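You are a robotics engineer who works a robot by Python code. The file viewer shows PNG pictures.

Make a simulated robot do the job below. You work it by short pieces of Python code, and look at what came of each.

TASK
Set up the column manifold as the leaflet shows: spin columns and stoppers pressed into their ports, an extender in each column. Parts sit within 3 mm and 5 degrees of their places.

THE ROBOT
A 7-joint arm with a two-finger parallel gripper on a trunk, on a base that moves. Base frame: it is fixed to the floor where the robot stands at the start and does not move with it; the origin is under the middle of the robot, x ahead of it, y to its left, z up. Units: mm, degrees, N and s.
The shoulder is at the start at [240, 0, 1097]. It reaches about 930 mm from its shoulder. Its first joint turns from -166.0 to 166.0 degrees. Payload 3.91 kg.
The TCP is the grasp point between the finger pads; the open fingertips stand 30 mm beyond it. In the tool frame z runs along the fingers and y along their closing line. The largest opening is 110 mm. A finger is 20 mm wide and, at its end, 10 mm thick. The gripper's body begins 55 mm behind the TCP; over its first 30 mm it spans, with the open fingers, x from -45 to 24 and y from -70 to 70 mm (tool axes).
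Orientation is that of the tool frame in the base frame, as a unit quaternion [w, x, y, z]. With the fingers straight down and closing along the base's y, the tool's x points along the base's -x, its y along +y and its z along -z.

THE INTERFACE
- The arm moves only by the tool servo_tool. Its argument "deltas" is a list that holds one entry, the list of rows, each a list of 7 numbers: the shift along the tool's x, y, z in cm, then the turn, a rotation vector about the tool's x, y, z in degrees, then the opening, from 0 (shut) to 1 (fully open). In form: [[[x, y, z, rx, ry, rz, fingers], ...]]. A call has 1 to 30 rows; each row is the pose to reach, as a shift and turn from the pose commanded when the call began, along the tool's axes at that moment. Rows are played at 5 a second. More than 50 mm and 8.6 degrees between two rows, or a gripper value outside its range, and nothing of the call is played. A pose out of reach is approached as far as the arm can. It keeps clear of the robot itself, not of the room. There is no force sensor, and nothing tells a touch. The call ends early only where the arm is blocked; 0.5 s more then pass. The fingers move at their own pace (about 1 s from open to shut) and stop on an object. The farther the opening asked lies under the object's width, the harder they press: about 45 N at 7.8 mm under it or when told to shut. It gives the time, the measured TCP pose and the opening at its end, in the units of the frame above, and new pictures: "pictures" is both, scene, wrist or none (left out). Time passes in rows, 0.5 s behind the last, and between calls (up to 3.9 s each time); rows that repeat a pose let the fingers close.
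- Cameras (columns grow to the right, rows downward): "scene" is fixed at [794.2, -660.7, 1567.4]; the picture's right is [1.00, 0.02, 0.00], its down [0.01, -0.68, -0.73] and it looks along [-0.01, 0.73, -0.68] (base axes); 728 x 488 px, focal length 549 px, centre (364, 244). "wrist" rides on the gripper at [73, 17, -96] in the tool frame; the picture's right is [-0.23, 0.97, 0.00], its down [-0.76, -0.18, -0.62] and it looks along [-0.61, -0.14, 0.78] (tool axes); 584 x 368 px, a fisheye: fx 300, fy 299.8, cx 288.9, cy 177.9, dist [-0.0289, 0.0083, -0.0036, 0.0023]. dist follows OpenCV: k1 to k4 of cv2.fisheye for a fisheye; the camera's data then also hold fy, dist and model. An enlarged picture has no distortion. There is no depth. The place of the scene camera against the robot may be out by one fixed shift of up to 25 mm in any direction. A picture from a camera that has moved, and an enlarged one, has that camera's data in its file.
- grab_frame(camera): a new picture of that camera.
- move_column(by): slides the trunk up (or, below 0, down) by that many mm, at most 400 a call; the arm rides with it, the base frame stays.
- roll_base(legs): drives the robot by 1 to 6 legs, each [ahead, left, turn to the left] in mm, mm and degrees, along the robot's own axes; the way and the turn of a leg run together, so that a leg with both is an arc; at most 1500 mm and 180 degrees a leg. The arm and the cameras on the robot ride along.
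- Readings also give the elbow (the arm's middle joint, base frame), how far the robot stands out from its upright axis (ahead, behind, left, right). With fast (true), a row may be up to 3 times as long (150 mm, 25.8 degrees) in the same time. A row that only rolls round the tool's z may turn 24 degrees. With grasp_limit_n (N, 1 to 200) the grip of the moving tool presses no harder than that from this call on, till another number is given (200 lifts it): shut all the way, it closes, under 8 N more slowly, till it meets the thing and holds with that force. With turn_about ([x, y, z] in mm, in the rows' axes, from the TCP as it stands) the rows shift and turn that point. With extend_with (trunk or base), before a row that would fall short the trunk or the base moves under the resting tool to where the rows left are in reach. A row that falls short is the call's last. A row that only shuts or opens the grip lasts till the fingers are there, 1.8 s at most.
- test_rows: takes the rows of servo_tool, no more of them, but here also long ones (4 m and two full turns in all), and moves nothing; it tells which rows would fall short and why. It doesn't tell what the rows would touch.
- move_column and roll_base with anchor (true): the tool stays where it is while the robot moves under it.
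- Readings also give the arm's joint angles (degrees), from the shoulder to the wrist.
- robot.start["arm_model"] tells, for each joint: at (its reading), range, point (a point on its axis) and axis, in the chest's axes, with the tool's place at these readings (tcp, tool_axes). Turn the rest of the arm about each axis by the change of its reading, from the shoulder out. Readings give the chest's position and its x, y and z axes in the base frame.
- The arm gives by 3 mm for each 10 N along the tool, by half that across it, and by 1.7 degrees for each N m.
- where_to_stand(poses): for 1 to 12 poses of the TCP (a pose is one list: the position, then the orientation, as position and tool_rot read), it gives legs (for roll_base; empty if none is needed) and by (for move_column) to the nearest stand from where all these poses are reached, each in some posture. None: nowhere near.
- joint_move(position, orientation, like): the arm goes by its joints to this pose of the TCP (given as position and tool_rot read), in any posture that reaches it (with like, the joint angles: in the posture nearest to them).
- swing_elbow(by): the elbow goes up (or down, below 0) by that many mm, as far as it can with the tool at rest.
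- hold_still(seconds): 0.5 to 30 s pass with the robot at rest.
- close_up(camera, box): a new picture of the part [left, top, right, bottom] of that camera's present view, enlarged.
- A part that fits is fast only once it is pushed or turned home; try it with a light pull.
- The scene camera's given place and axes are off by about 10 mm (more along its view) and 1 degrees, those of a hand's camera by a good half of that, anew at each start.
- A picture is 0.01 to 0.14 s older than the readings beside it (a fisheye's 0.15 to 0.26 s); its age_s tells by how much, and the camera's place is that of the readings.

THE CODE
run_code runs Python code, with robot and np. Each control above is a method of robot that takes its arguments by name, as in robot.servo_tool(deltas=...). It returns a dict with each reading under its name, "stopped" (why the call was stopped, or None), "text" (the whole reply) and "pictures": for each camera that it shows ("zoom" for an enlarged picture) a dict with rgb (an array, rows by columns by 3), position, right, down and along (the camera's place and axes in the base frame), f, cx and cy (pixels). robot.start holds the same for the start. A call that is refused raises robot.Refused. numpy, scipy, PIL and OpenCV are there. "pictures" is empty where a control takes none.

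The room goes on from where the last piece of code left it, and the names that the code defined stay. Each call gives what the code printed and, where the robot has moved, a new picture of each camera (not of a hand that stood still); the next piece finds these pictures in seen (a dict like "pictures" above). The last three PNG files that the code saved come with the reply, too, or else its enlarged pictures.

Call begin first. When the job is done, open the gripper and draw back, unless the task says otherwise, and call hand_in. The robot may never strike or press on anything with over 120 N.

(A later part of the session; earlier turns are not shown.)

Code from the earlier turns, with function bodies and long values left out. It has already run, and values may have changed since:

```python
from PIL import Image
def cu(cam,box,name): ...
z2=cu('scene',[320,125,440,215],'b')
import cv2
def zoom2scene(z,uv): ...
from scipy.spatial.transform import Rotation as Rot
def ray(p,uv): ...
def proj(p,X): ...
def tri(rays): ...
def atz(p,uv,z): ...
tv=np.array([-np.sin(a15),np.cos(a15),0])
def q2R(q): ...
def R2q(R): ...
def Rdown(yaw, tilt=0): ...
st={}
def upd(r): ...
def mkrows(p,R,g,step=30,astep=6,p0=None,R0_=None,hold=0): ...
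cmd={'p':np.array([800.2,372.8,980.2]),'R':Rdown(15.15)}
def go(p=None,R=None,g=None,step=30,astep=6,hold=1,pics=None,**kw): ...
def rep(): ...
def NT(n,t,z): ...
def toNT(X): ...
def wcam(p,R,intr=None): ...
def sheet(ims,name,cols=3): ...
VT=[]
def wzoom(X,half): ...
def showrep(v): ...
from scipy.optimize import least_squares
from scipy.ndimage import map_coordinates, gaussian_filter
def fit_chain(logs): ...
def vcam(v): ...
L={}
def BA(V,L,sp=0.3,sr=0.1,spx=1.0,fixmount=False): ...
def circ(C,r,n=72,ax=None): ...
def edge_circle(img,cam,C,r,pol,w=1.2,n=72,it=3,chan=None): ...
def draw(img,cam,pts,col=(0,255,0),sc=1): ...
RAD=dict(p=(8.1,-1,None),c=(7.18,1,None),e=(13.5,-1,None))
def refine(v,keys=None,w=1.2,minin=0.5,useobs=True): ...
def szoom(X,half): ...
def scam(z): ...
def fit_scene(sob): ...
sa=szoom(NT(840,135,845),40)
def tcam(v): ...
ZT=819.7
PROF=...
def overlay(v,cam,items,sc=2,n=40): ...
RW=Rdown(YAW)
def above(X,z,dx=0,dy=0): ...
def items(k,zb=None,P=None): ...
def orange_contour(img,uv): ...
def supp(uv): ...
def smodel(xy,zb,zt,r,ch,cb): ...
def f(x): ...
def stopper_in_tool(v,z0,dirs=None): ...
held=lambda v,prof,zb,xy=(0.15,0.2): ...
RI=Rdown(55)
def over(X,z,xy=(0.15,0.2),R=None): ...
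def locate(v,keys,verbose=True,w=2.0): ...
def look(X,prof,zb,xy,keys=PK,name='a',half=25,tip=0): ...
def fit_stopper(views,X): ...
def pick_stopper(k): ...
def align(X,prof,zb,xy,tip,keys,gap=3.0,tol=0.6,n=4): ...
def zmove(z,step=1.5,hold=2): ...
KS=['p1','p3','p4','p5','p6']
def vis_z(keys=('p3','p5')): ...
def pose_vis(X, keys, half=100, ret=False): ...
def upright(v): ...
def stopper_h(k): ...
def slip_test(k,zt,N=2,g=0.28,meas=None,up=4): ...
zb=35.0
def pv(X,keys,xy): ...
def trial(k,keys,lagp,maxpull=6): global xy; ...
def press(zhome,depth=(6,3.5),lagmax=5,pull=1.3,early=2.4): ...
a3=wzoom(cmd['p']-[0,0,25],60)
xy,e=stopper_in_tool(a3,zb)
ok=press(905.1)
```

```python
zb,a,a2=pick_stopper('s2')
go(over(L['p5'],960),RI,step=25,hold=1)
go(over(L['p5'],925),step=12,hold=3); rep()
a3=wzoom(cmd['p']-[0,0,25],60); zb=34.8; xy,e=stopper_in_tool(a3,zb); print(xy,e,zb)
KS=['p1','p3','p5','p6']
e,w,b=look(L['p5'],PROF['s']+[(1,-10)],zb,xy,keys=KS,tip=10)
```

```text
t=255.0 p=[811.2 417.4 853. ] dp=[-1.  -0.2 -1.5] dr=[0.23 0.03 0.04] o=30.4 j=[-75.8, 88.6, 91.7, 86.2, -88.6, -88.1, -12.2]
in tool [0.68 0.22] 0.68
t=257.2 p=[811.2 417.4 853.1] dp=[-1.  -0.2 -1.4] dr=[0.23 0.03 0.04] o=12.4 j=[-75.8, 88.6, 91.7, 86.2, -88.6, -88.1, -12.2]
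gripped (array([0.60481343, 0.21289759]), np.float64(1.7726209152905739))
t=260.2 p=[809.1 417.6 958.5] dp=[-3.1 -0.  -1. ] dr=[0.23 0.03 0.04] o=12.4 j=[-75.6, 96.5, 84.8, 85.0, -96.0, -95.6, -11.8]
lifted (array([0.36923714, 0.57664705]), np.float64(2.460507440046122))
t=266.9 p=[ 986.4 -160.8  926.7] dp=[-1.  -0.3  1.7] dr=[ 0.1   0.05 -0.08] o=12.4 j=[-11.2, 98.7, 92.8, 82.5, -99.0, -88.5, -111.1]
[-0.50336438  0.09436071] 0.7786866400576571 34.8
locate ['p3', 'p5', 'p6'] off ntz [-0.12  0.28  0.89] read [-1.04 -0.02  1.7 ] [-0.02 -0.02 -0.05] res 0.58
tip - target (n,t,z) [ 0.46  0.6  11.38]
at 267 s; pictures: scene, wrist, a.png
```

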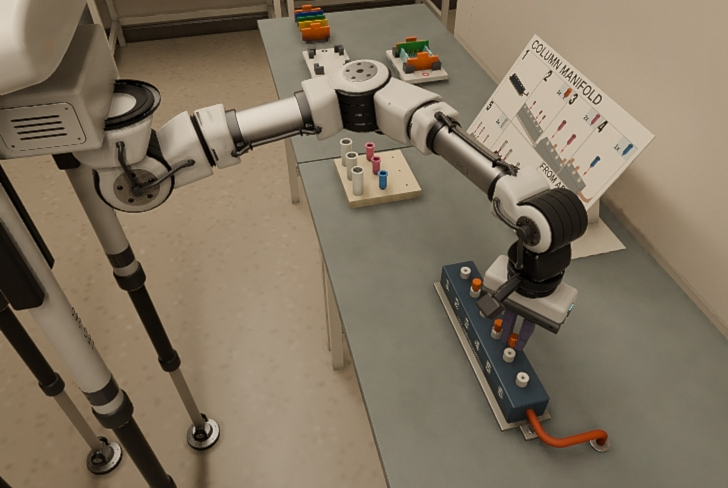

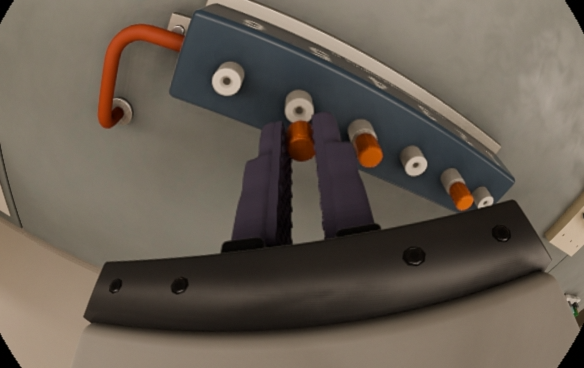

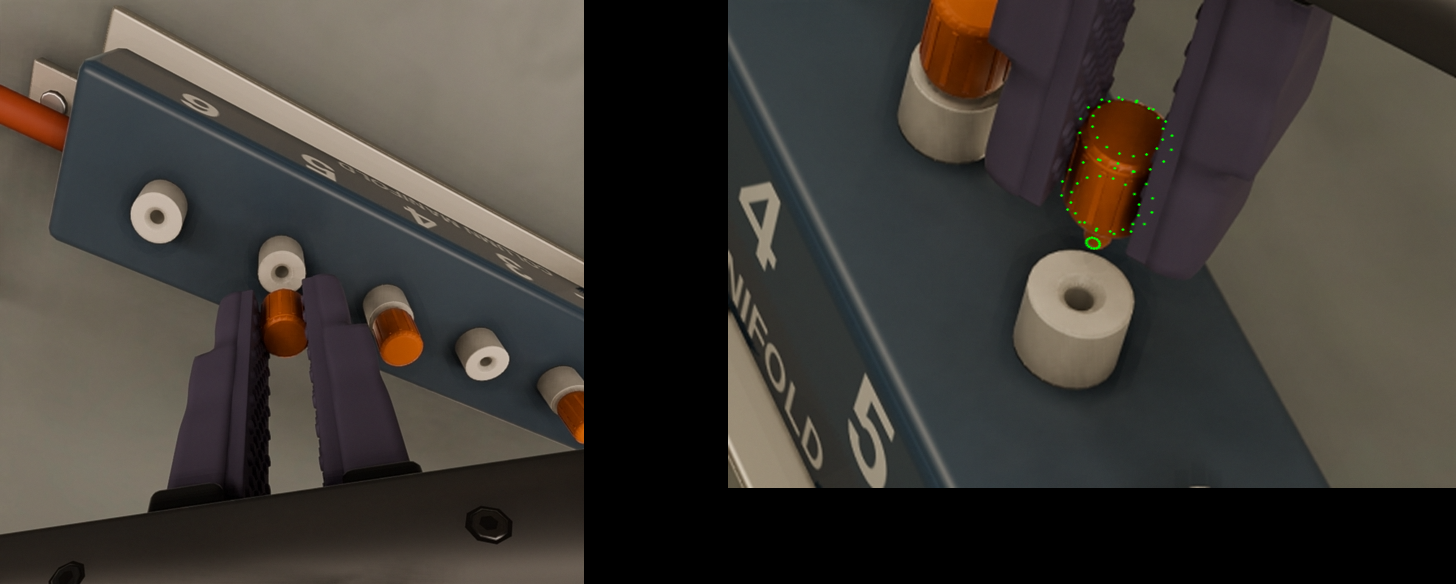

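```python
zb=34.2; xy,e=stopper_in_tool(a3,zb); print(xy)
align(L['p5'],PROF['s'],zb,xy,10,KS)
ok=press(L['p5'][2]+zb+0.7); print(ok,stopper_h('p5')[0])
if ok:
    go(g=0.28,hold=4); go(cmd['p']+[0,0,55],step=8,hold=1); rep()
    h5,b5=stopper_h('p5'); print(h5); sheet([b5],'a')
```

```text
[-0.13617845  0.1564134 ]
locate ['p3', 'p5', 'p6'] off ntz [-0.32  0.72  0.77] read [-0.44  2.2   0.89] [-0.02 -0.01 -0.03] res 0.34
  tip err [-0.07  0.86  4.27]
locate ['p3', 'p5', 'p6'] off ntz [-0.58  1.17  0.28] read [-1.16  0.29  0.69] [-0.01 -0.01 -0.05] res 0.41
  tip err [-0.28  0.71  3.78]
locate ['p3', 'p6'] off ntz [-1.03  0.83  0.14] read [-1.34  0.88  0.69] [-0.02 -0.01 -0.04] res 0.39
  tip err [-0.53 -0.13  3.64]
  cmd 910.6 read 910.5 lag -0.1 dxy [-1.   0.1] dr [ 0.1   0.05 -0.08] o 12.4
  cmd 908.1 read 906.7 lag -1.4 dxy [-0.9  0.9] dr [ 0.1   0.05 -0.08] o 12.4
  cmd 906.6 read 906.9 lag 0.3 dxy [-1.3 -0.3] dr [ 0.1   0.05 -0.08] o 12.4
  cmd 905.1 read 906.7 lag 1.6 dxy [-1.3 -0.3] dr [ 0.1   0.05 -0.08] o 12.4
  cmd 903.6 read 903.7 lag 0.1 dxy [-0.8 -1. ] dr [ 0.1   0.05 -0.08] o 12.4
  cmd 902.1 read 903.7 lag 1.6 dxy [-0.8 -1.1] dr [ 0.21 -0.15 -0.08] o 12.4
  cmd 900.6 read 903.7 lag 3.1 dxy [-0.8 -1.1] dr [0.2  0.11 0.03] o 12.4
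  cmd 899.1 read 903.7 lag 4.6 dxy [-0.9 -1.1] dr [ 0.15 -0.05  0.03] o 12.4
stop at 903.7 expected 904.6
  cmd 902.7 read 903.7 lag 1.0 dxy [-0.8 -1.1] dr [ 0.31 -0.1  -0.08] o 12.4
  cmd 905.0 read 903.7 lag -1.3 dxy [-0.8 -1. ] dr [ 0.    0.   -0.08] o 12.4
pull: moved 0.0
  cmd 900.2 read 903.7 lag 3.5 dxy [-0.8 -1.1] dr [0.26 0.   0.03] o 12.4
  cmd 902.9 read 903.7 lag 0.8 dxy [-0.8 -1.1] dr [0.2  0.11 0.03] o 12.4
True -0.27
t=284.2 p=[ 986.6 -161.6  956.4] dp=[-1.3 -0.1 -1.5] dr=[0.1  0.05 0.03] o=30.0 j=[-10.9, 100.6, 90.7, 81.7, -100.5, -90.9, -111.0]
-0.01
at 284 s; pictures: scene, wrist, a.png
```

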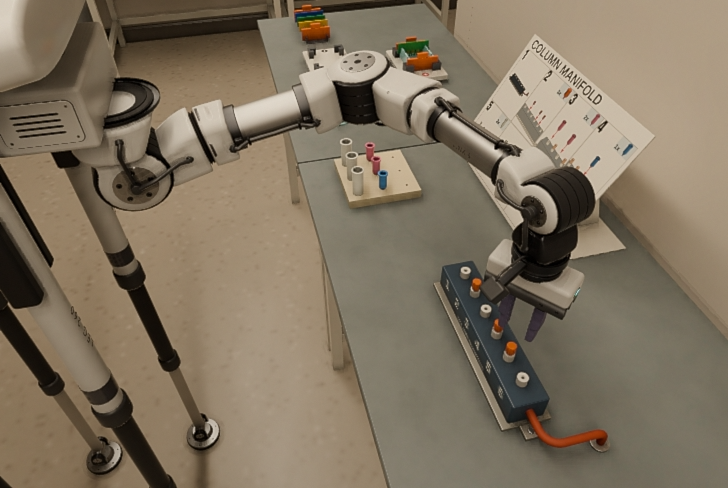

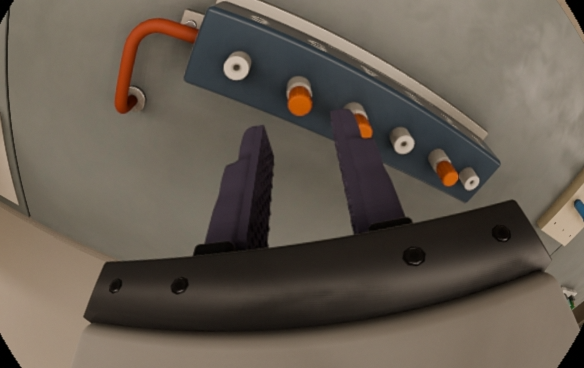

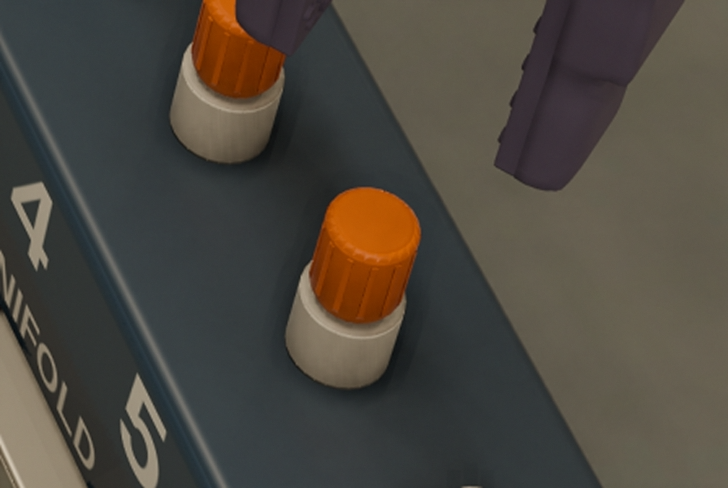

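```python
PROF['c']=[(2.5,0),(8.8,7),(8.8,38),(10.5,38),(10.5,42),(7.18,41.1)]
def rim_in_tool(v,kind,ztop,xy0=(0,0.2),w=2.5):
    r0,pol,_=RAD[kind]; c=tcam(v)
    e=edge_circle(v['rgb'],c,np.array([xy0[0],xy0[1],ztop]),r0,pol,w=w,it=5)
    return e['C'][:2],e['r'],e['inl']
def approach(k,zt,g,zcarry):
    kind=k[0]; htop=L[k][2]
    go([cmd['p'][0],cmd['p'][1],max(cmd['p'][2],zcarry)],g=g,hold=0)
    go(above(L[k],zcarry),RW,step=35,hold=0)
    go(above(L[k],htop+42),step=20,hold=3); rep()
    a=wzoom(L[k],60); x,r,inl=rim_in_tool(a,kind,cmd['p'][2]-htop); print('hover',x.round(2),round(r,2),inl)
    assert np.hypot(*x)<4 and inl>0.4
    go(np.array([cmd['p'][0],cmd['p'][1],zt])+0.6*RW@np.array([x[0],x[1]-0.2,0]),step=7,hold=3); rep()
    for i in range(6):
        a=wzoom(cmd['p']-[0,0,22],70); x,r,inl=rim_in_tool(a,kind,cmd['p'][2]-htop); print('in tool',x.round(2),round(r,2),round(inl,2))
        if abs(x[1]-.2)<0.35 and abs(x[0])<1.0: break
        go(cmd['p']+0.7*RW@np.array([x[0]*0.7,x[1]-0.2,0]),hold=2)
    return a,x
ZC=873
a,x=approach('c2',ZC,0.34,965)
zb=ZC-ZT
sheet([a,overlay(a,tcam(a),[([x[0],x[1],zb-h],r) for r,h in PROF['c']],1)],'a')
```

```text
t=290.7 p=[758.  402.3 904.5] dp=[-1.2  0.3  1.5] dr=[-0.11 -0.02  0.04] o=37.6 j=[-84.4, 90.8, 86.6, 97.4, -91.3, -93.3, -14.7]
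hover [-0.13  0.13] 7.15 0.9444444444444445
t=292.4 p=[757.8 402.8 872.5] dp=[-1.5  0.9 -0.5] dr=[-0.11 -0.02  0.04] o=37.6 j=[-84.5, 88.1, 88.8, 97.5, -88.4, -91.4, -14.7]
in tool [0.11 0.13] 6.24 0.47
at 292 s; pictures: scene, wrist, a.png
```

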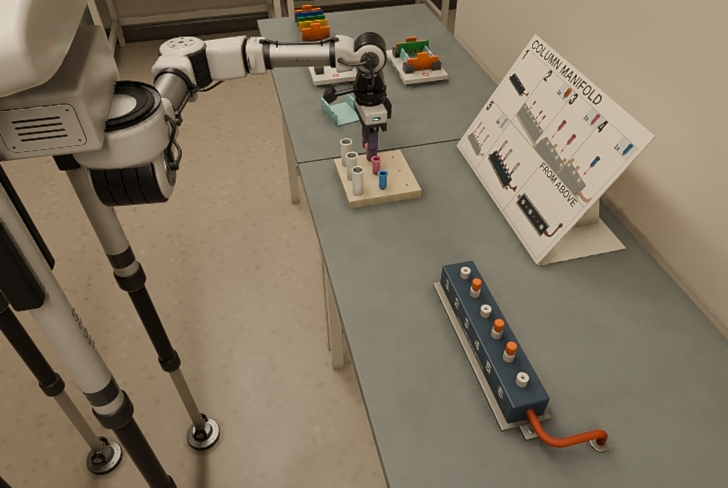

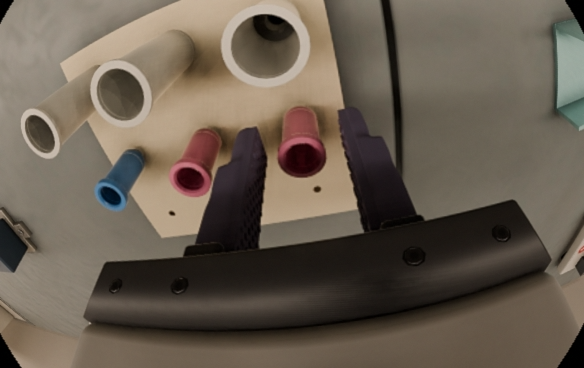

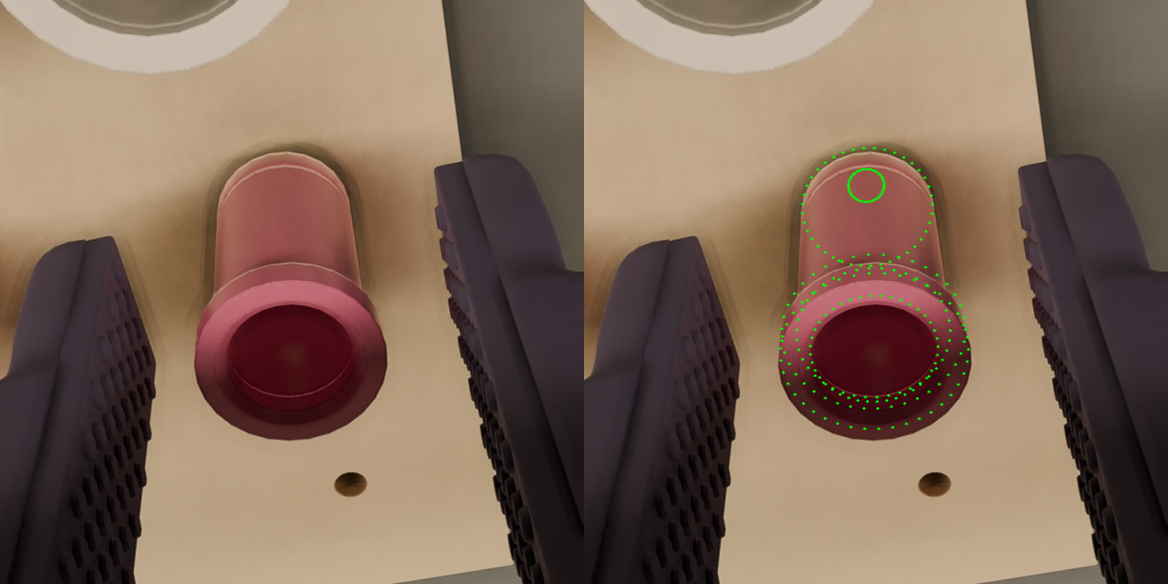

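```python
from scipy.spatial import cKDTree
NA=96; ANG=np.linspace(0,2*np.pi,NA,endpoint=False)
def surf(prof,nsub):
    rs=[];hs=[]
    for (r0,h0),(r1,h1),n in zip(prof[:-1],prof[1:],nsub):
        t=np.arange(n)/n; rs+=list(r0+(r1-r0)*t); hs+=list(h0+(h1-h0)*t)
    rs.append(prof[-1][0]); hs.append(prof[-1][1]); rs=np.array(rs);hs=np.array(hs)
    return np.stack([np.outer(rs,np.cos(ANG)),np.outer(rs,np.sin(ANG)),np.outer(hs,np.ones(NA))],-1)
def nsubs(prof): return [max(1,int(abs(b[1]-a[1])/0.8)) for a,b in zip(prof[:-1],prof[1:])]
def outline(cam,P,shape):
    uv=proj(cam,P.reshape(-1,3)).reshape(P.shape[0],NA,2); k=3
    m=np.zeros((shape[0]*k,shape[1]*k),np.uint8)
    for i in range(len(uv)-1):
        h=cv2.convexHull((((uv[i:i+2].reshape(-1,2)+.5)*k-.5)*16).astype(np.int32)); cv2.fillConvexPoly(m,h,1,shift=4)
    cs,_=cv2.findContours(m,cv2.RETR_EXTERNAL,cv2.CHAIN_APPROX_NONE)
    if not cs: return None
    c=(max(cs,key=len)[:,0,:]+.5)/k-.5
    tn=np.roll(c,-9,0)-np.roll(c,9,0); tn/=np.linalg.norm(tn,axis=1,keepdims=True)+1e-9
    sel=np.linspace(0,len(c)-1,140).astype(int); c=c[sel]; nrm=np.stack([-tn[sel,1],tn[sel,0]],1)
    d,idx=cKDTree(uv.reshape(-1,2)).query(c)
    ok=(d<4)&(c[:,0]>8)&(c[:,0]<shape[1]-8)&(c[:,1]>8)&(c[:,1]<shape[0]-8)
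    return idx[ok],nrm[ok],uv.reshape(-1,2)[idx[ok]]
def edge_search(img,u,nrm,w):
    if not hasattr(edge_search,'c') or edge_search.c[0] is not img:
        lab=cv2.cvtColor(img,cv2.COLOR_RGB2LAB).astype(float)*[1,2.5,2.5]
        edge_search.c=(img,gaussian_filter(lab,(0.9,0.9,0)))
    g=edge_search.c[1]; s=np.arange(-w,w+.01,0.25)
    q=u[:,None,:]+nrm[:,None,:]*s[None,:,None]
    I=np.stack([map_coordinates(g[...,c],[q[...,1],q[...,0]],order=1,mode='nearest') for c in range(3)],-1)
    G=np.linalg.norm(I[:,4:]-I[:,:-4],axis=2); G*=np.exp(-0.5*(s[2:-2]/(1.2*w))**2); j=G.argmax(1)
    return u+nrm*s[2:-2][j][:,None],(G.max(1)>2.5)&(j>0)&(j<G.shape[1]-1)
def rapid(views,model,x0,prior=None,ws=(10,6,3,2.5),skip=None):
    # views: (img,cam,key); model(x,key)-> surface points
    x=np.array(x0,float)
    for w in ws:
        A=[]
        for img,cam,key in views:
            o=outline(cam,model(x,key),img.shape)
            if o is None or len(o[0])<10: continue
            idx,nrm,u=o; e,ok=edge_search(img,u,nrm,w)
            if skip is not None: ok&=~skip(model(x,key).reshape(-1,3)[idx],cam)
            A.append((cam,key,idx[ok],nrm[ok],e[ok]))
        def f(y):
            r=[((proj(cam,model(y,key).reshape(-1,3)[idx])-e)*nrm).sum(1) for cam,key,idx,nrm,e in A]
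            if prior is not None: r.append(prior(y))
            return np.concatenate(r)
        s=least_squares(f,x,loss='cauchy',f_scale=max(0.6,w/4)); x=s.x
    return x,float(np.mean(np.abs(s.fun)<1.0)),A
def cprof(p): return [(p[0],0),(p[1],p[2]),(p[1],p[3]),(p[4],p[3]),(p[4],p[5])]
pc0=[2.8,8.8,7,38,10.5,42]; nsc=nsubs(cprof(pc0))
views=[(v['rgb'],vcam(v),k) for v in VT for k in ('c0','c1','c2')]+[(z['rgb'],scam(z),k) for z in (sa,z2) for k in ('c0','c1','c2')]
x,q,A=rapid(views,lambda p,k:surf(cprof(p),nsc)+[*L[k][:2],ZT],pc0,prior=lambda y:(y-pc0)*1.0,ws=(4,3,2))
print(x.round(2),q); PC=cprof(x)
def eprof(p): return [(p[0],p[1]),(p[0],p[2]),(p[3],p[2]),(p[3],p[4])]
pe0=[11.6,1,58,13.45,60.3]; nse=nsubs(eprof(pe0))
views=[(v['rgb'],vcam(v),k) for v in VT for k in ('e0','e1','e2')]+[(z['rgb'],scam(z),k) for z in (sa,z2) for k in ('e0','e1','e2')]
x,q,A=rapid(views,lambda p,k:surf(eprof(p),nse)+[*L[k][:2],ZT],pe0,prior=lambda y:(y-pe0)*1.0,ws=(4,3,2))
print(x.round(2),q); PE=eprof(x)
SURF=dict(c=surf(PC,nsc),e=surf(PE,nse))
def part_tool(kind,x):
    # x: top x, y, z in the tool frame; tilt about tool x, y (deg)
    P=SURF[kind]; H=P[-1,0,2]; Q_=np.stack([P[...,0],P[...,1],H-P[...,2]],-1)
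    return Q_@Rot.from_rotvec([x[3],x[4],0],degrees=True).as_matrix().T+x[:3]
def fit_in_tool(v,kind,ztop,x0=None,sz=0.4,held=False,st_=3.0):
    x0=np.array([0,0.2,ztop,0,0.]) if x0 is None else np.array(x0,float)
    pr=lambda y:np.array([(y[2]-ztop)/sz*4,y[3]/st_,y[4]/st_])
    skip=(lambda P,c:(np.abs(P[:,1])>(7.5 if kind=='c' else 10))&(P[:,2]<34)) if held else None
    x,q,A=rapid([(v['rgb'],tcam(v),0)],lambda y,k:part_tool(kind,y),x0,prior=pr,ws=(16,10,5,3),skip=skip)
    im=v['rgb'].copy()
    for cam,key,idx,nrm,e in A: draw(im,cam,part_tool(kind,x).reshape(-1,3)[idx])
    return x,q,im
x,q,im=fit_in_tool(a,'c',zb-PC[-1][1]); print(x.round(2),q); sheet([im],'a')
```

```text
[ 4.19  8.73  6.02 38.94 10.8  42.25] 0.9801980198019802
[11.92  0.09 60.27 13.43 60.25] 0.9256756756756757
[ 0.08  0.1   9.68 -0.01 -0.36] 0.656934306569343
at 292 s; pictures: a.png
```

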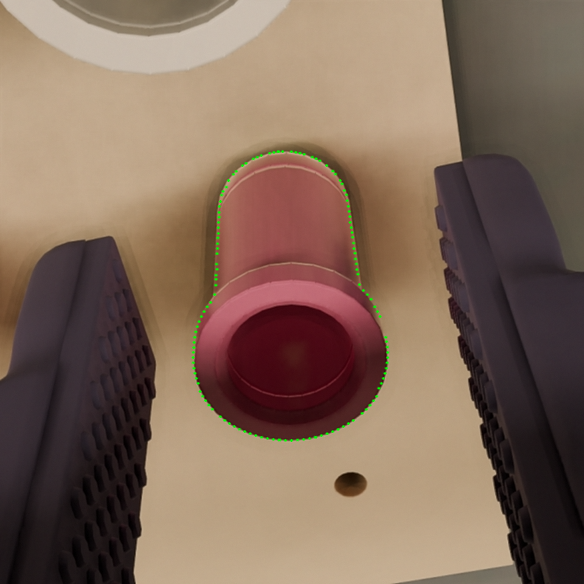

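```python
def grab_lift(kind,x,zcarry,N=40):
    go(g=0.0,hold=6,grasp_limit_n=N); rep()
    a1=wzoom(cmd['p']-[0,0,22],70); x1,q,im1=fit_in_tool(a1,kind,x[2],x,held=True); print('gripped',x1.round(2),round(q,2))
    go(cmd['p']+[0,0,20],step=3,hold=0); go([cmd['p'][0],cmd['p'][1],zcarry],step=15,hold=2); rep()
    a2=wzoom(cmd['p']-[0,0,22],70); x2,q,im2=fit_in_tool(a2,kind,x[2],x1,held=True); print('lifted',x2.round(2),round(q,2))
    return x2,im1,im2
x[2]=10.2
xh,im1,im2=grab_lift('c',x,975)
sheet([im1,im2],'a')
```

```text
t=294.8 p=[757.8 402.8 872.5] dp=[-1.5  0.9 -0.5] dr=[-0.11 -0.02  0.04] o=20.2 j=[-84.5, 88.1, 88.8, 97.5, -88.4, -91.4, -14.7]
gripped [ 3.73  0.94  5.56  0.86 -3.46] 0.92
t=298.4 p=[758.9 401.9 974.4] dp=[-0.4 -0.  -0.6] dr=[-0.11 -0.02  0.04] o=20.2 j=[-83.5, 95.7, 80.7, 95.2, -96.7, -98.7, -14.3]
lifted [ 0.64  0.4   9.09  0.24 -1.17] 0.82
at 298 s; pictures: scene, wrist, a.png
```

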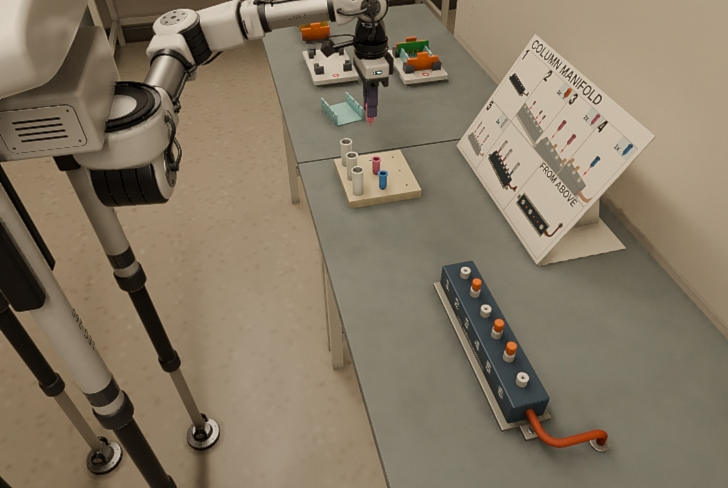

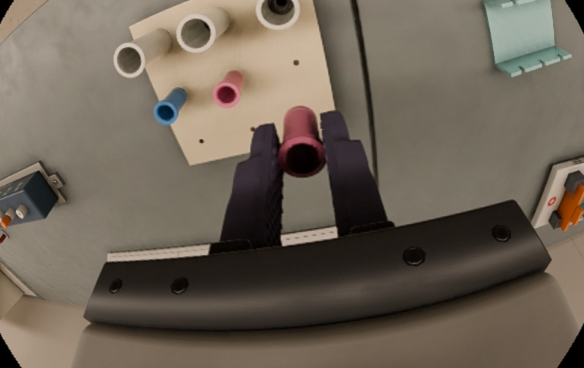

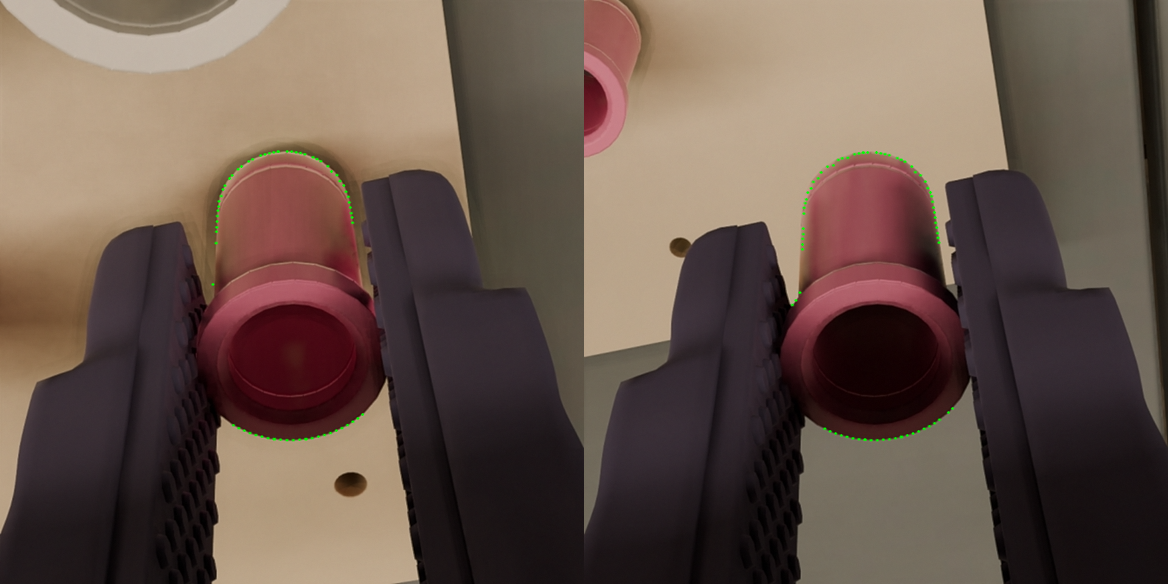

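```python
def fit_in_tool(v,kind,ztop,x0=None,held=False,st_=3.0,**kw):
    y0=np.array([0,0.2,0,0.]) if x0 is None else np.array([x0[0],x0[1],x0[3],x0[4]],float)
    full=lambda y:np.array([y[0],y[1],ztop,y[2],y[3]])
    skip=(lambda P,c:(np.abs(P[:,1])>(7.5 if kind=='c' else 10))&(P[:,2]<34)) if held else None
    y,q,A=rapid([(v['rgb'],tcam(v),0)],lambda y,k:part_tool(kind,full(y)),y0,prior=lambda y:y[2:]/st_,ws=(16,10,5,3),skip=skip)
    x=full(y); im=v['rgb'].copy()
    for cam,key,idx,nrm,e in A: draw(im,cam,part_tool(kind,x).reshape(-1,3)[idx])
    return x,q,im
def axis_pt(x,d): return x[:3]+Rot.from_rotvec([x[3],x[4],0],degrees=True).as_matrix()@[0,0,d]
HC=PC[-1][1]
go(over(L['p1'],975),RI,step=22,hold=1)
go(over(L['p1'],945),step=10,hold=3); rep()
a3=wzoom(cmd['p']-[0,0,22],70); xh,q,im=fit_in_tool(a3,'c',10.2,held=True); print(xh.round(2),q,axis_pt(xh,HC+10).round(2))
xy=axis_pt(xh,HC+10)[:2]; zb=10.2+HC
KS=['p1','p3','p6']
e,w,b=look(L['p1'],PC+[(2,-8),(1,-10)],zb,xy,keys=KS,tip=10,half=30)
sheet([im,b],'b')
```

```text
t=304.2 p=[937.2   8.6 945.8] dp=[-0.5  0.1  0.8] dr=[ 0.    0.   -0.08] o=20.2 j=[-37.2, 99.6, 87.9, 99.5, -99.8, -90.5, -102.7]
[-0.44  0.23 10.2   0.41  0.08] 0.7368421052631579 [-0.36 -0.15 62.44]
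locate ['p1', 'p3'] off ntz [-0.2   1.17  0.56] read [-0.43  0.19  0.8 ] [ 0.04  0.01 -0.01] res 0.32
tip - target (n,t,z) [ 0.42  1.27 13.57]
at 304 s; pictures: scene, wrist, a.png, b.png
```

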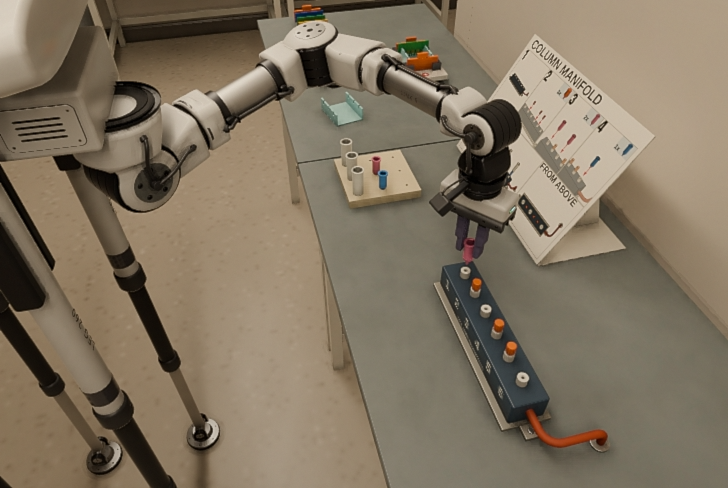

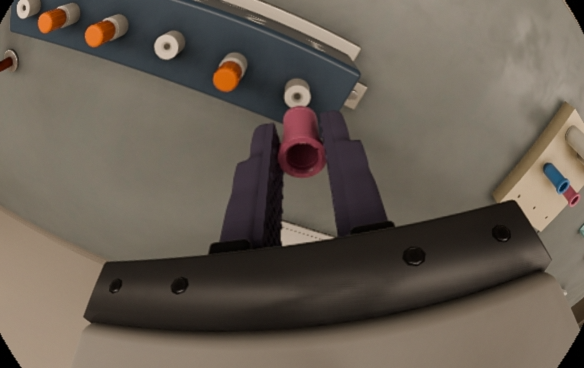

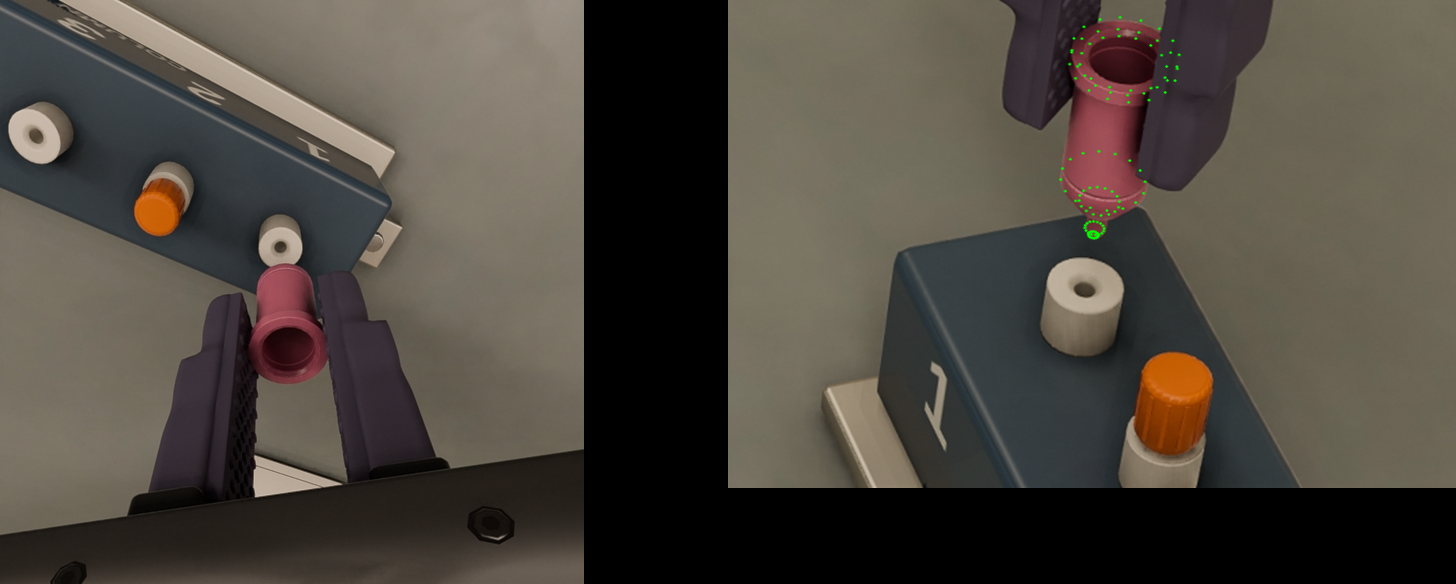

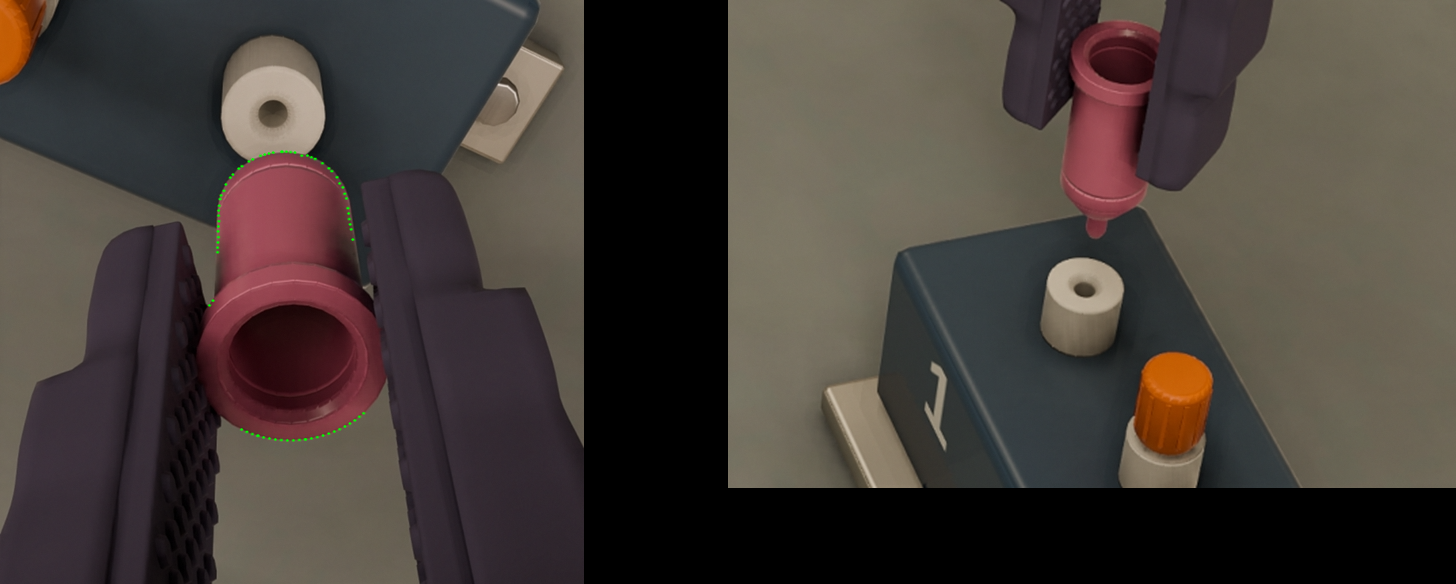

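```python
PS=[(5.1,0.7),(6.8,2.4),(6.8,17.8),(5.2,19.4)]
PPORT=[(8.05,-12.5),(8.05,0.0)]
SURF['s']=surf(PS,nsubs(PS)); SURF['p']=surf(PPORT,nsubs(PPORT))
WORLD={'p1':'p','p2':'s','p3':'p','p4':'s','p5':'s','p6':'p'}
def occl_mask(v,held_pts=None):
    c=tcam(v); m=np.zeros((584,584),np.uint8); o=st['o']/2
    boxes=[np.array([[x,s*y,z] for x in (-11,11) for y in (o-1,o+(11 if z>5 else 17)) for z in (-55,5,31) for _ in [0]]) for s in (-1,1) for z in [30]]
    boxes=[np.array([[x,s*y,z] for x in (-11,11) for z,t in ((-50,18),(8,17),(31,11)) for y in (o-1,o+t)]) for s in (-1,1)]
    if held_pts is not None: boxes.append(held_pts.reshape(-1,3))
    for B in boxes: cv2.fillConvexPoly(m,cv2.convexHull(proj(c,B).astype(np.int32)),1)
    return cv2.dilate(m,np.ones((11,11),np.uint8))
def locate2(v,held_pts=None,verbose=True):
    v.pop('bp',None); v.pop('bR',None); cam=wcam(v['cp'],v['cR'],v); m=v['p']-v['cp']; M=occl_mask(v,held_pts)
    def model(x,k):
        P=SURF[WORLD[k]]+L[k]+([0,0,0.7] if WORLD[k]=='c' else 0)
        return (P-v['cp']-x[:3])@Rot.from_rotvec(x[3:],degrees=True).as_matrix()+v['cp']
    def skip(P,c):
        u=np.round(proj(c,P)).astype(int).clip(0,583); return M[u[:,1],u[:,0]]>0
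    ks=[k for k in WORLD if WORLD[k] and ((L[k]-cam['position'])@cam['along']>40) and np.all(np.abs(proj(cam,L[k])[0]-292)<292)]
    # quadratic priors are split into small terms so that the robust loss leaves them whole
    pr=lambda x:np.tile(np.concatenate([(x[:3]-m)/[1.2,1.2,0.5],x[3:]/0.12])*0.25,120)
    x,q,A=rapid([(v['rgb'],cam,k) for k in ks],model,np.concatenate([m*0.6,[0,0,0]]),prior=pr,ws=(8,5,3,2),skip=skip)
    v['bp']=v['cp']+x[:3]; v['bR']=Rot.from_rotvec(x[3:],degrees=True).as_matrix()@v['cR']
    im=v['rgb'].copy(); res=[]
    for c,k,idx,nrm,e in A:
        P=model(x,k).reshape(-1,3)[idx]
        if len(P): draw(im,c,P); res+=list(((proj(c,P)-e)*nrm).sum(1))
    v['ov']=im
    if verbose: print('locate2',ks,'off',toNT(x[:3]).round(2),'read',toNT(m).round(2),x[3:].round(2),'n',len(res),'med',np.median(np.abs(res)).round(2))
    return x[:3]
locate2(w,part_tool('c',xh))
def align2(X,xh,kind,dtip,gap=3.0,tol=0.55,n=5,half=135):
    tipt=axis_pt(xh,dtip)
    go([cmd['p'][0],cmd['p'][1],X[2]+tipt[2]+gap+0.5],step=3,hold=2)
    for i in range(n):
        w=wzoom(X,half); locate2(w,part_tool(kind,xh))
        e=w['bp']+w['bR']@tipt-X; print('  tip err',toNT(e).round(2))
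        if np.hypot(e[0],e[1])<tol: break
        go(cmd['p']-0.7*np.array([e[0],e[1],0]),hold=2)
    return e,w
go(cmd['p']-0.7*np.array([e[0],e[1],0]),hold=0)
e,w=align2(L['p1'],xh,'c',HC+10)
b=szoom(L['p1']+[0,0,12],25)
sheet([w['ov'],b],'a')
```

```text
Traceback (most recent call last):
  File "code49", line 31, in <module>
    locate2(w,part_tool('c',xh))
    ~~~~~~~^^^^^^^^^^^^^^^^^^^^^
  File "code49", line 13, in locate2
    v.pop('bp',None); v.pop('bR',None); cam=wcam(v['cp'],v['cR'],v); m=v['p']-v['cp']; M=occl_mask(v,held_pts)
                                                                                         ~~~~~~~~~^^^^^^^^^^^^
  File "code49", line 7, in occl_mask
    boxes=[np.array([[x,s*y,z] for x in (-11,11) for y in (o-1,o+(11 if z>5 else 17)) for z in (-55,5,31) for _ in [0]]) for s in (-1,1) for z in [30]]
                                                                        ^
UnboundLocalError: cannot access local variable 'z' where it is not associated with a value
at 304 s; pictures: none, as the robot has not moved
```

```python
def occl_mask(v,held_pts=None):
    c=tcam(v); m=np.zeros((584,584),np.uint8); o=st['o']/2
    boxes=[np.array([[x,s*y,z] for x in (-11,11) for z,t in ((-50,18),(8,17),(31,11)) for y in (o-1,o+t)]) for s in (-1,1)]
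    if held_pts is not None: boxes.append(held_pts.reshape(-1,3))
    for B in boxes: cv2.fillConvexPoly(m,cv2.convexHull(proj(c,B).astype(np.int32)),1)
    return cv2.dilate(m,np.ones((11,11),np.uint8))
locate2(w,part_tool('c',xh))
def align2(X,xh,kind,dtip,gap=3.0,tol=0.55,n=5,half=135):
    tipt=axis_pt(xh,dtip)
    go([cmd['p'][0],cmd['p'][1],X[2]+tipt[2]+gap+0.5],step=3,hold=2)
    for i in range(n):
        w=wzoom(X,half); locate2(w,part_tool(kind,xh))
        e=w['bp']+w['bR']@tipt-X; print('  tip err',toNT(e).round(2))
        if np.hypot(e[0],e[1])<tol or i==n-1: break
        assert np.hypot(e[0],e[1])<4
        go(cmd['p']-0.7*np.array([e[0],e[1],0]),hold=2)
    return e,w
go(cmd['p']-0.7*np.array([e[0],e[1],0]),hold=0)
e,w=align2(L['p1'],xh,'c',HC+10)
b=szoom(L['p1']+[0,0,12],25)
sheet([w['ov'],b],'a')
```

```text
locate2 ['p1', 'p2', 'p3'] off [-0.13  1.17  0.42] read [-0.43  0.19  0.8 ] [ 0.04 -0.01 -0.03] n 386 med 0.26
locate2 ['p1', 'p2', 'p3'] off [-0.82  1.01  0.36] read [-1.63  0.55  0.21] [ 0.   -0.03 -0.01] n 309 med 0.26
  tip err [-0.47  0.18  3.86]
at 306 s; pictures: scene, wrist, a.png
```

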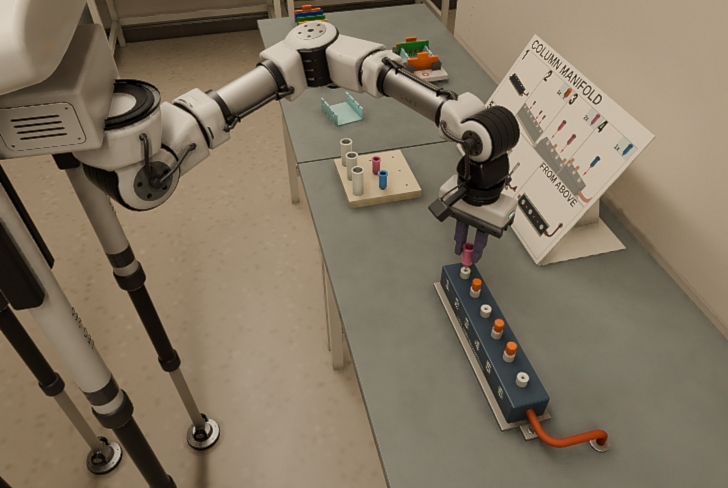

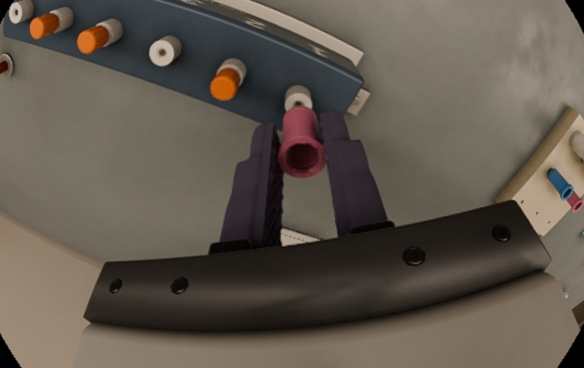

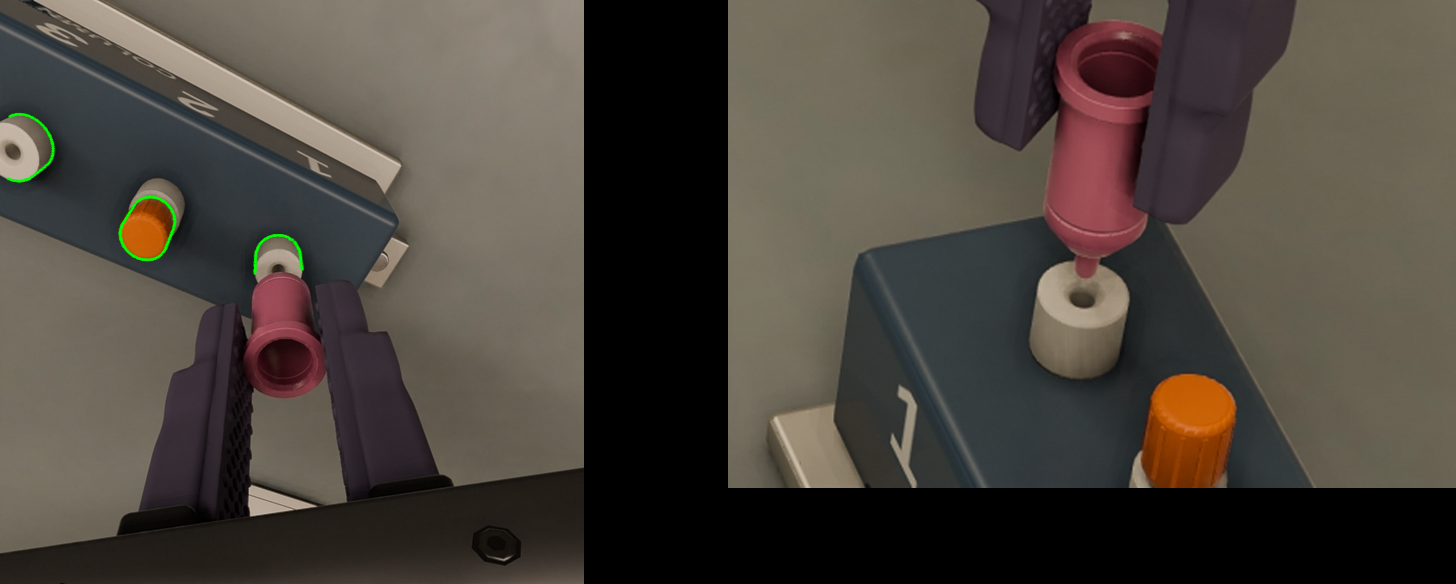

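```python
ok=press(L['p1'][2]+zb+0.7); print(ok)
a3=wzoom(cmd['p']-[0,0,22],70); x2,q,im=fit_in_tool(a3,'c',10.2,xh,held=True); print(x2.round(2),q)
b=szoom(L['p1']+[0,0,18],25); sheet([im,b],'a')
```

```text
cmd 928.7 read 928.8 lag 0.1 dxy [-0.3 -0. ] dr [ 0.05 -0.1  -0.08] o 20.2
  cmd 926.2 read 925.5 lag -0.7 dxy [-0.3  1.2] dr [ 0.05 -0.1  -0.08] o 20.2
  cmd 924.7 read 925.5 lag 0.8 dxy [-1.   0.9] dr [-0.2  -0.11 -0.08] o 20.2
  cmd 923.2 read 922.8 lag -0.4 dxy [-2.   1.6] dr [-0.05 -0.15 -0.08] o 20.2
  cmd 921.7 read 922.6 lag 0.9 dxy [-2.1  1.3] dr [ 0.05 -0.1  -0.08] o 20.2
  cmd 920.2 read 922.6 lag 2.4 dxy [-2.1  1.2] dr [ 0.05 -0.1  -0.08] o 20.2
  cmd 918.7 read 922.6 lag 3.9 dxy [-2.1  1.2] dr [ 0.05 -0.1  -0.08] o 20.2
  cmd 917.2 read 922.6 lag 5.4 dxy [-2.1  1.3] dr [-0.05 -0.15 -0.08] o 20.2
stop at 922.6 expected 922.7
  cmd 921.6 read 922.6 lag 1.0 dxy [-2.1  1.2] dr [ 0.05 -0.1  -0.08] o 20.2
  cmd 923.9 read 922.6 lag -1.3 dxy [-2.   1.2] dr [ 0.    0.   -0.08] o 20.2
pull: moved 0.0
  cmd 919.1 read 922.6 lag 3.5 dxy [-2.   1.2] dr [ 0.    0.   -0.08] o 20.2
  cmd 921.8 read 922.6 lag 0.8 dxy [-2.   1.2] dr [ 0.    0.   -0.08] o 20.2
True
[-0.43  0.25 10.2   0.52  0.1 ] 0.7432432432432432
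at 318 s; pictures: scene, wrist, a.png
```

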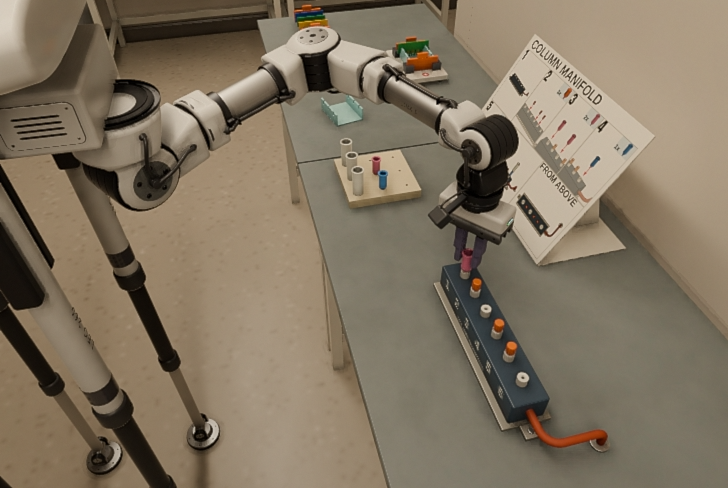

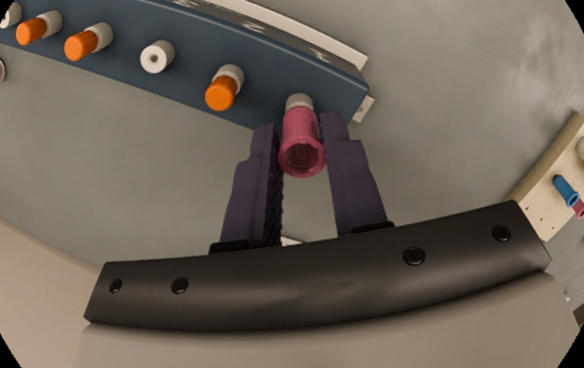

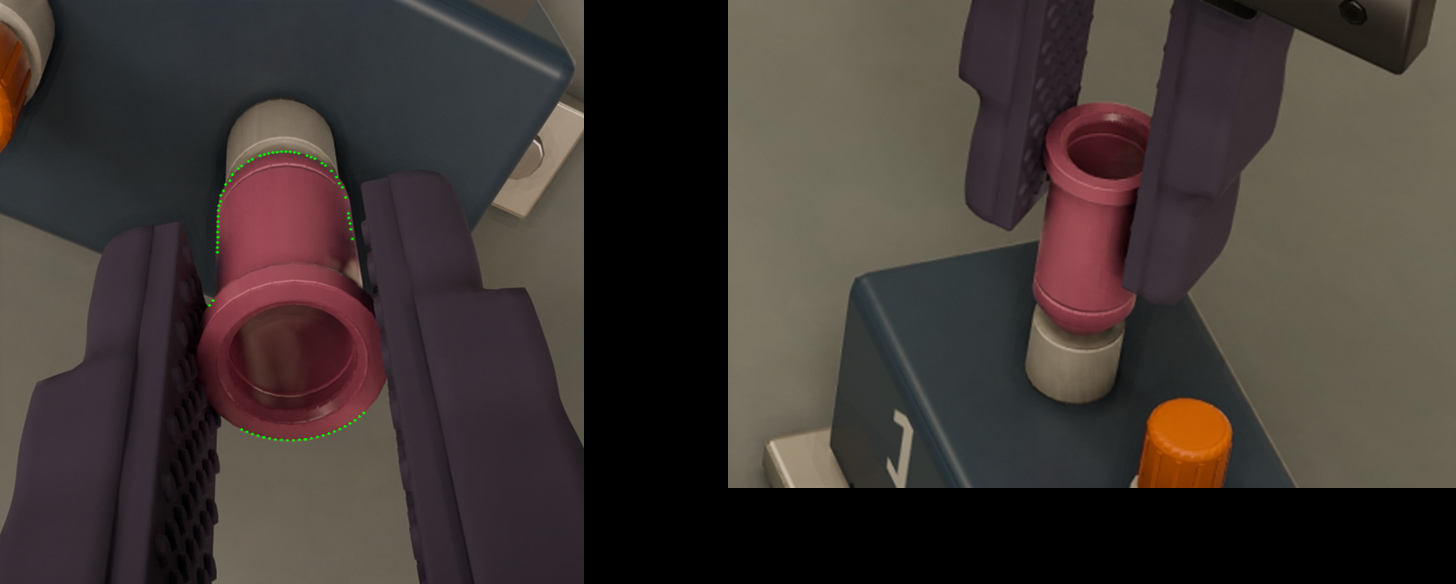

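```python
go(g=0.34,hold=5); go(cmd['p']+[0,0,45],step=6,hold=2); rep()
def part_world(kind,X,x):
    return SURF[kind]@Rot.from_rotvec([x[0],x[1],0],degrees=True).as_matrix().T+X+[0,0,x[2]]
def fit_seated(kind,X,views):
    x,q,A=rapid([(v['rgb'],c,0) for v,c in views],lambda y,k:part_world(kind,X,y),[0,0,0.7],ws=(8,5,3,2)); return x.round(2),round(q,2)
w=wzoom(L['p1']+tv*-20,135); locate2(w)
b=szoom(L['p1']+[0,0,18],25)
print(fit_seated('c',L['p1'],[(w,vcam(w)),(b,scam(b))]),fit_seated('c',L['p1'],[(b,scam(b))]))
sheet([w['ov'],b],'a')
```

```text
t=321.6 p=[937.    7.7 965.1] dp=[-0.6  0.1 -1.7] dr=[ 0.    0.   -0.08] o=37.2 j=[-37.0, 101.2, 86.5, 98.8, -101.6, -91.7, -102.5]
locate2 ['p1', 'p2', 'p3'] off [-0.13  1.48 -1.4 ] read [-0.57  0.26 -1.7 ] [ 0.01 -0.01 -0.04] n 365 med 0.26
(array([-0.3 ,  0.06, -0.42]), 0.87) (array([-0.95,  0.17, -0.7 ]), 0.82)
at 322 s; pictures: scene, wrist, a.png
```

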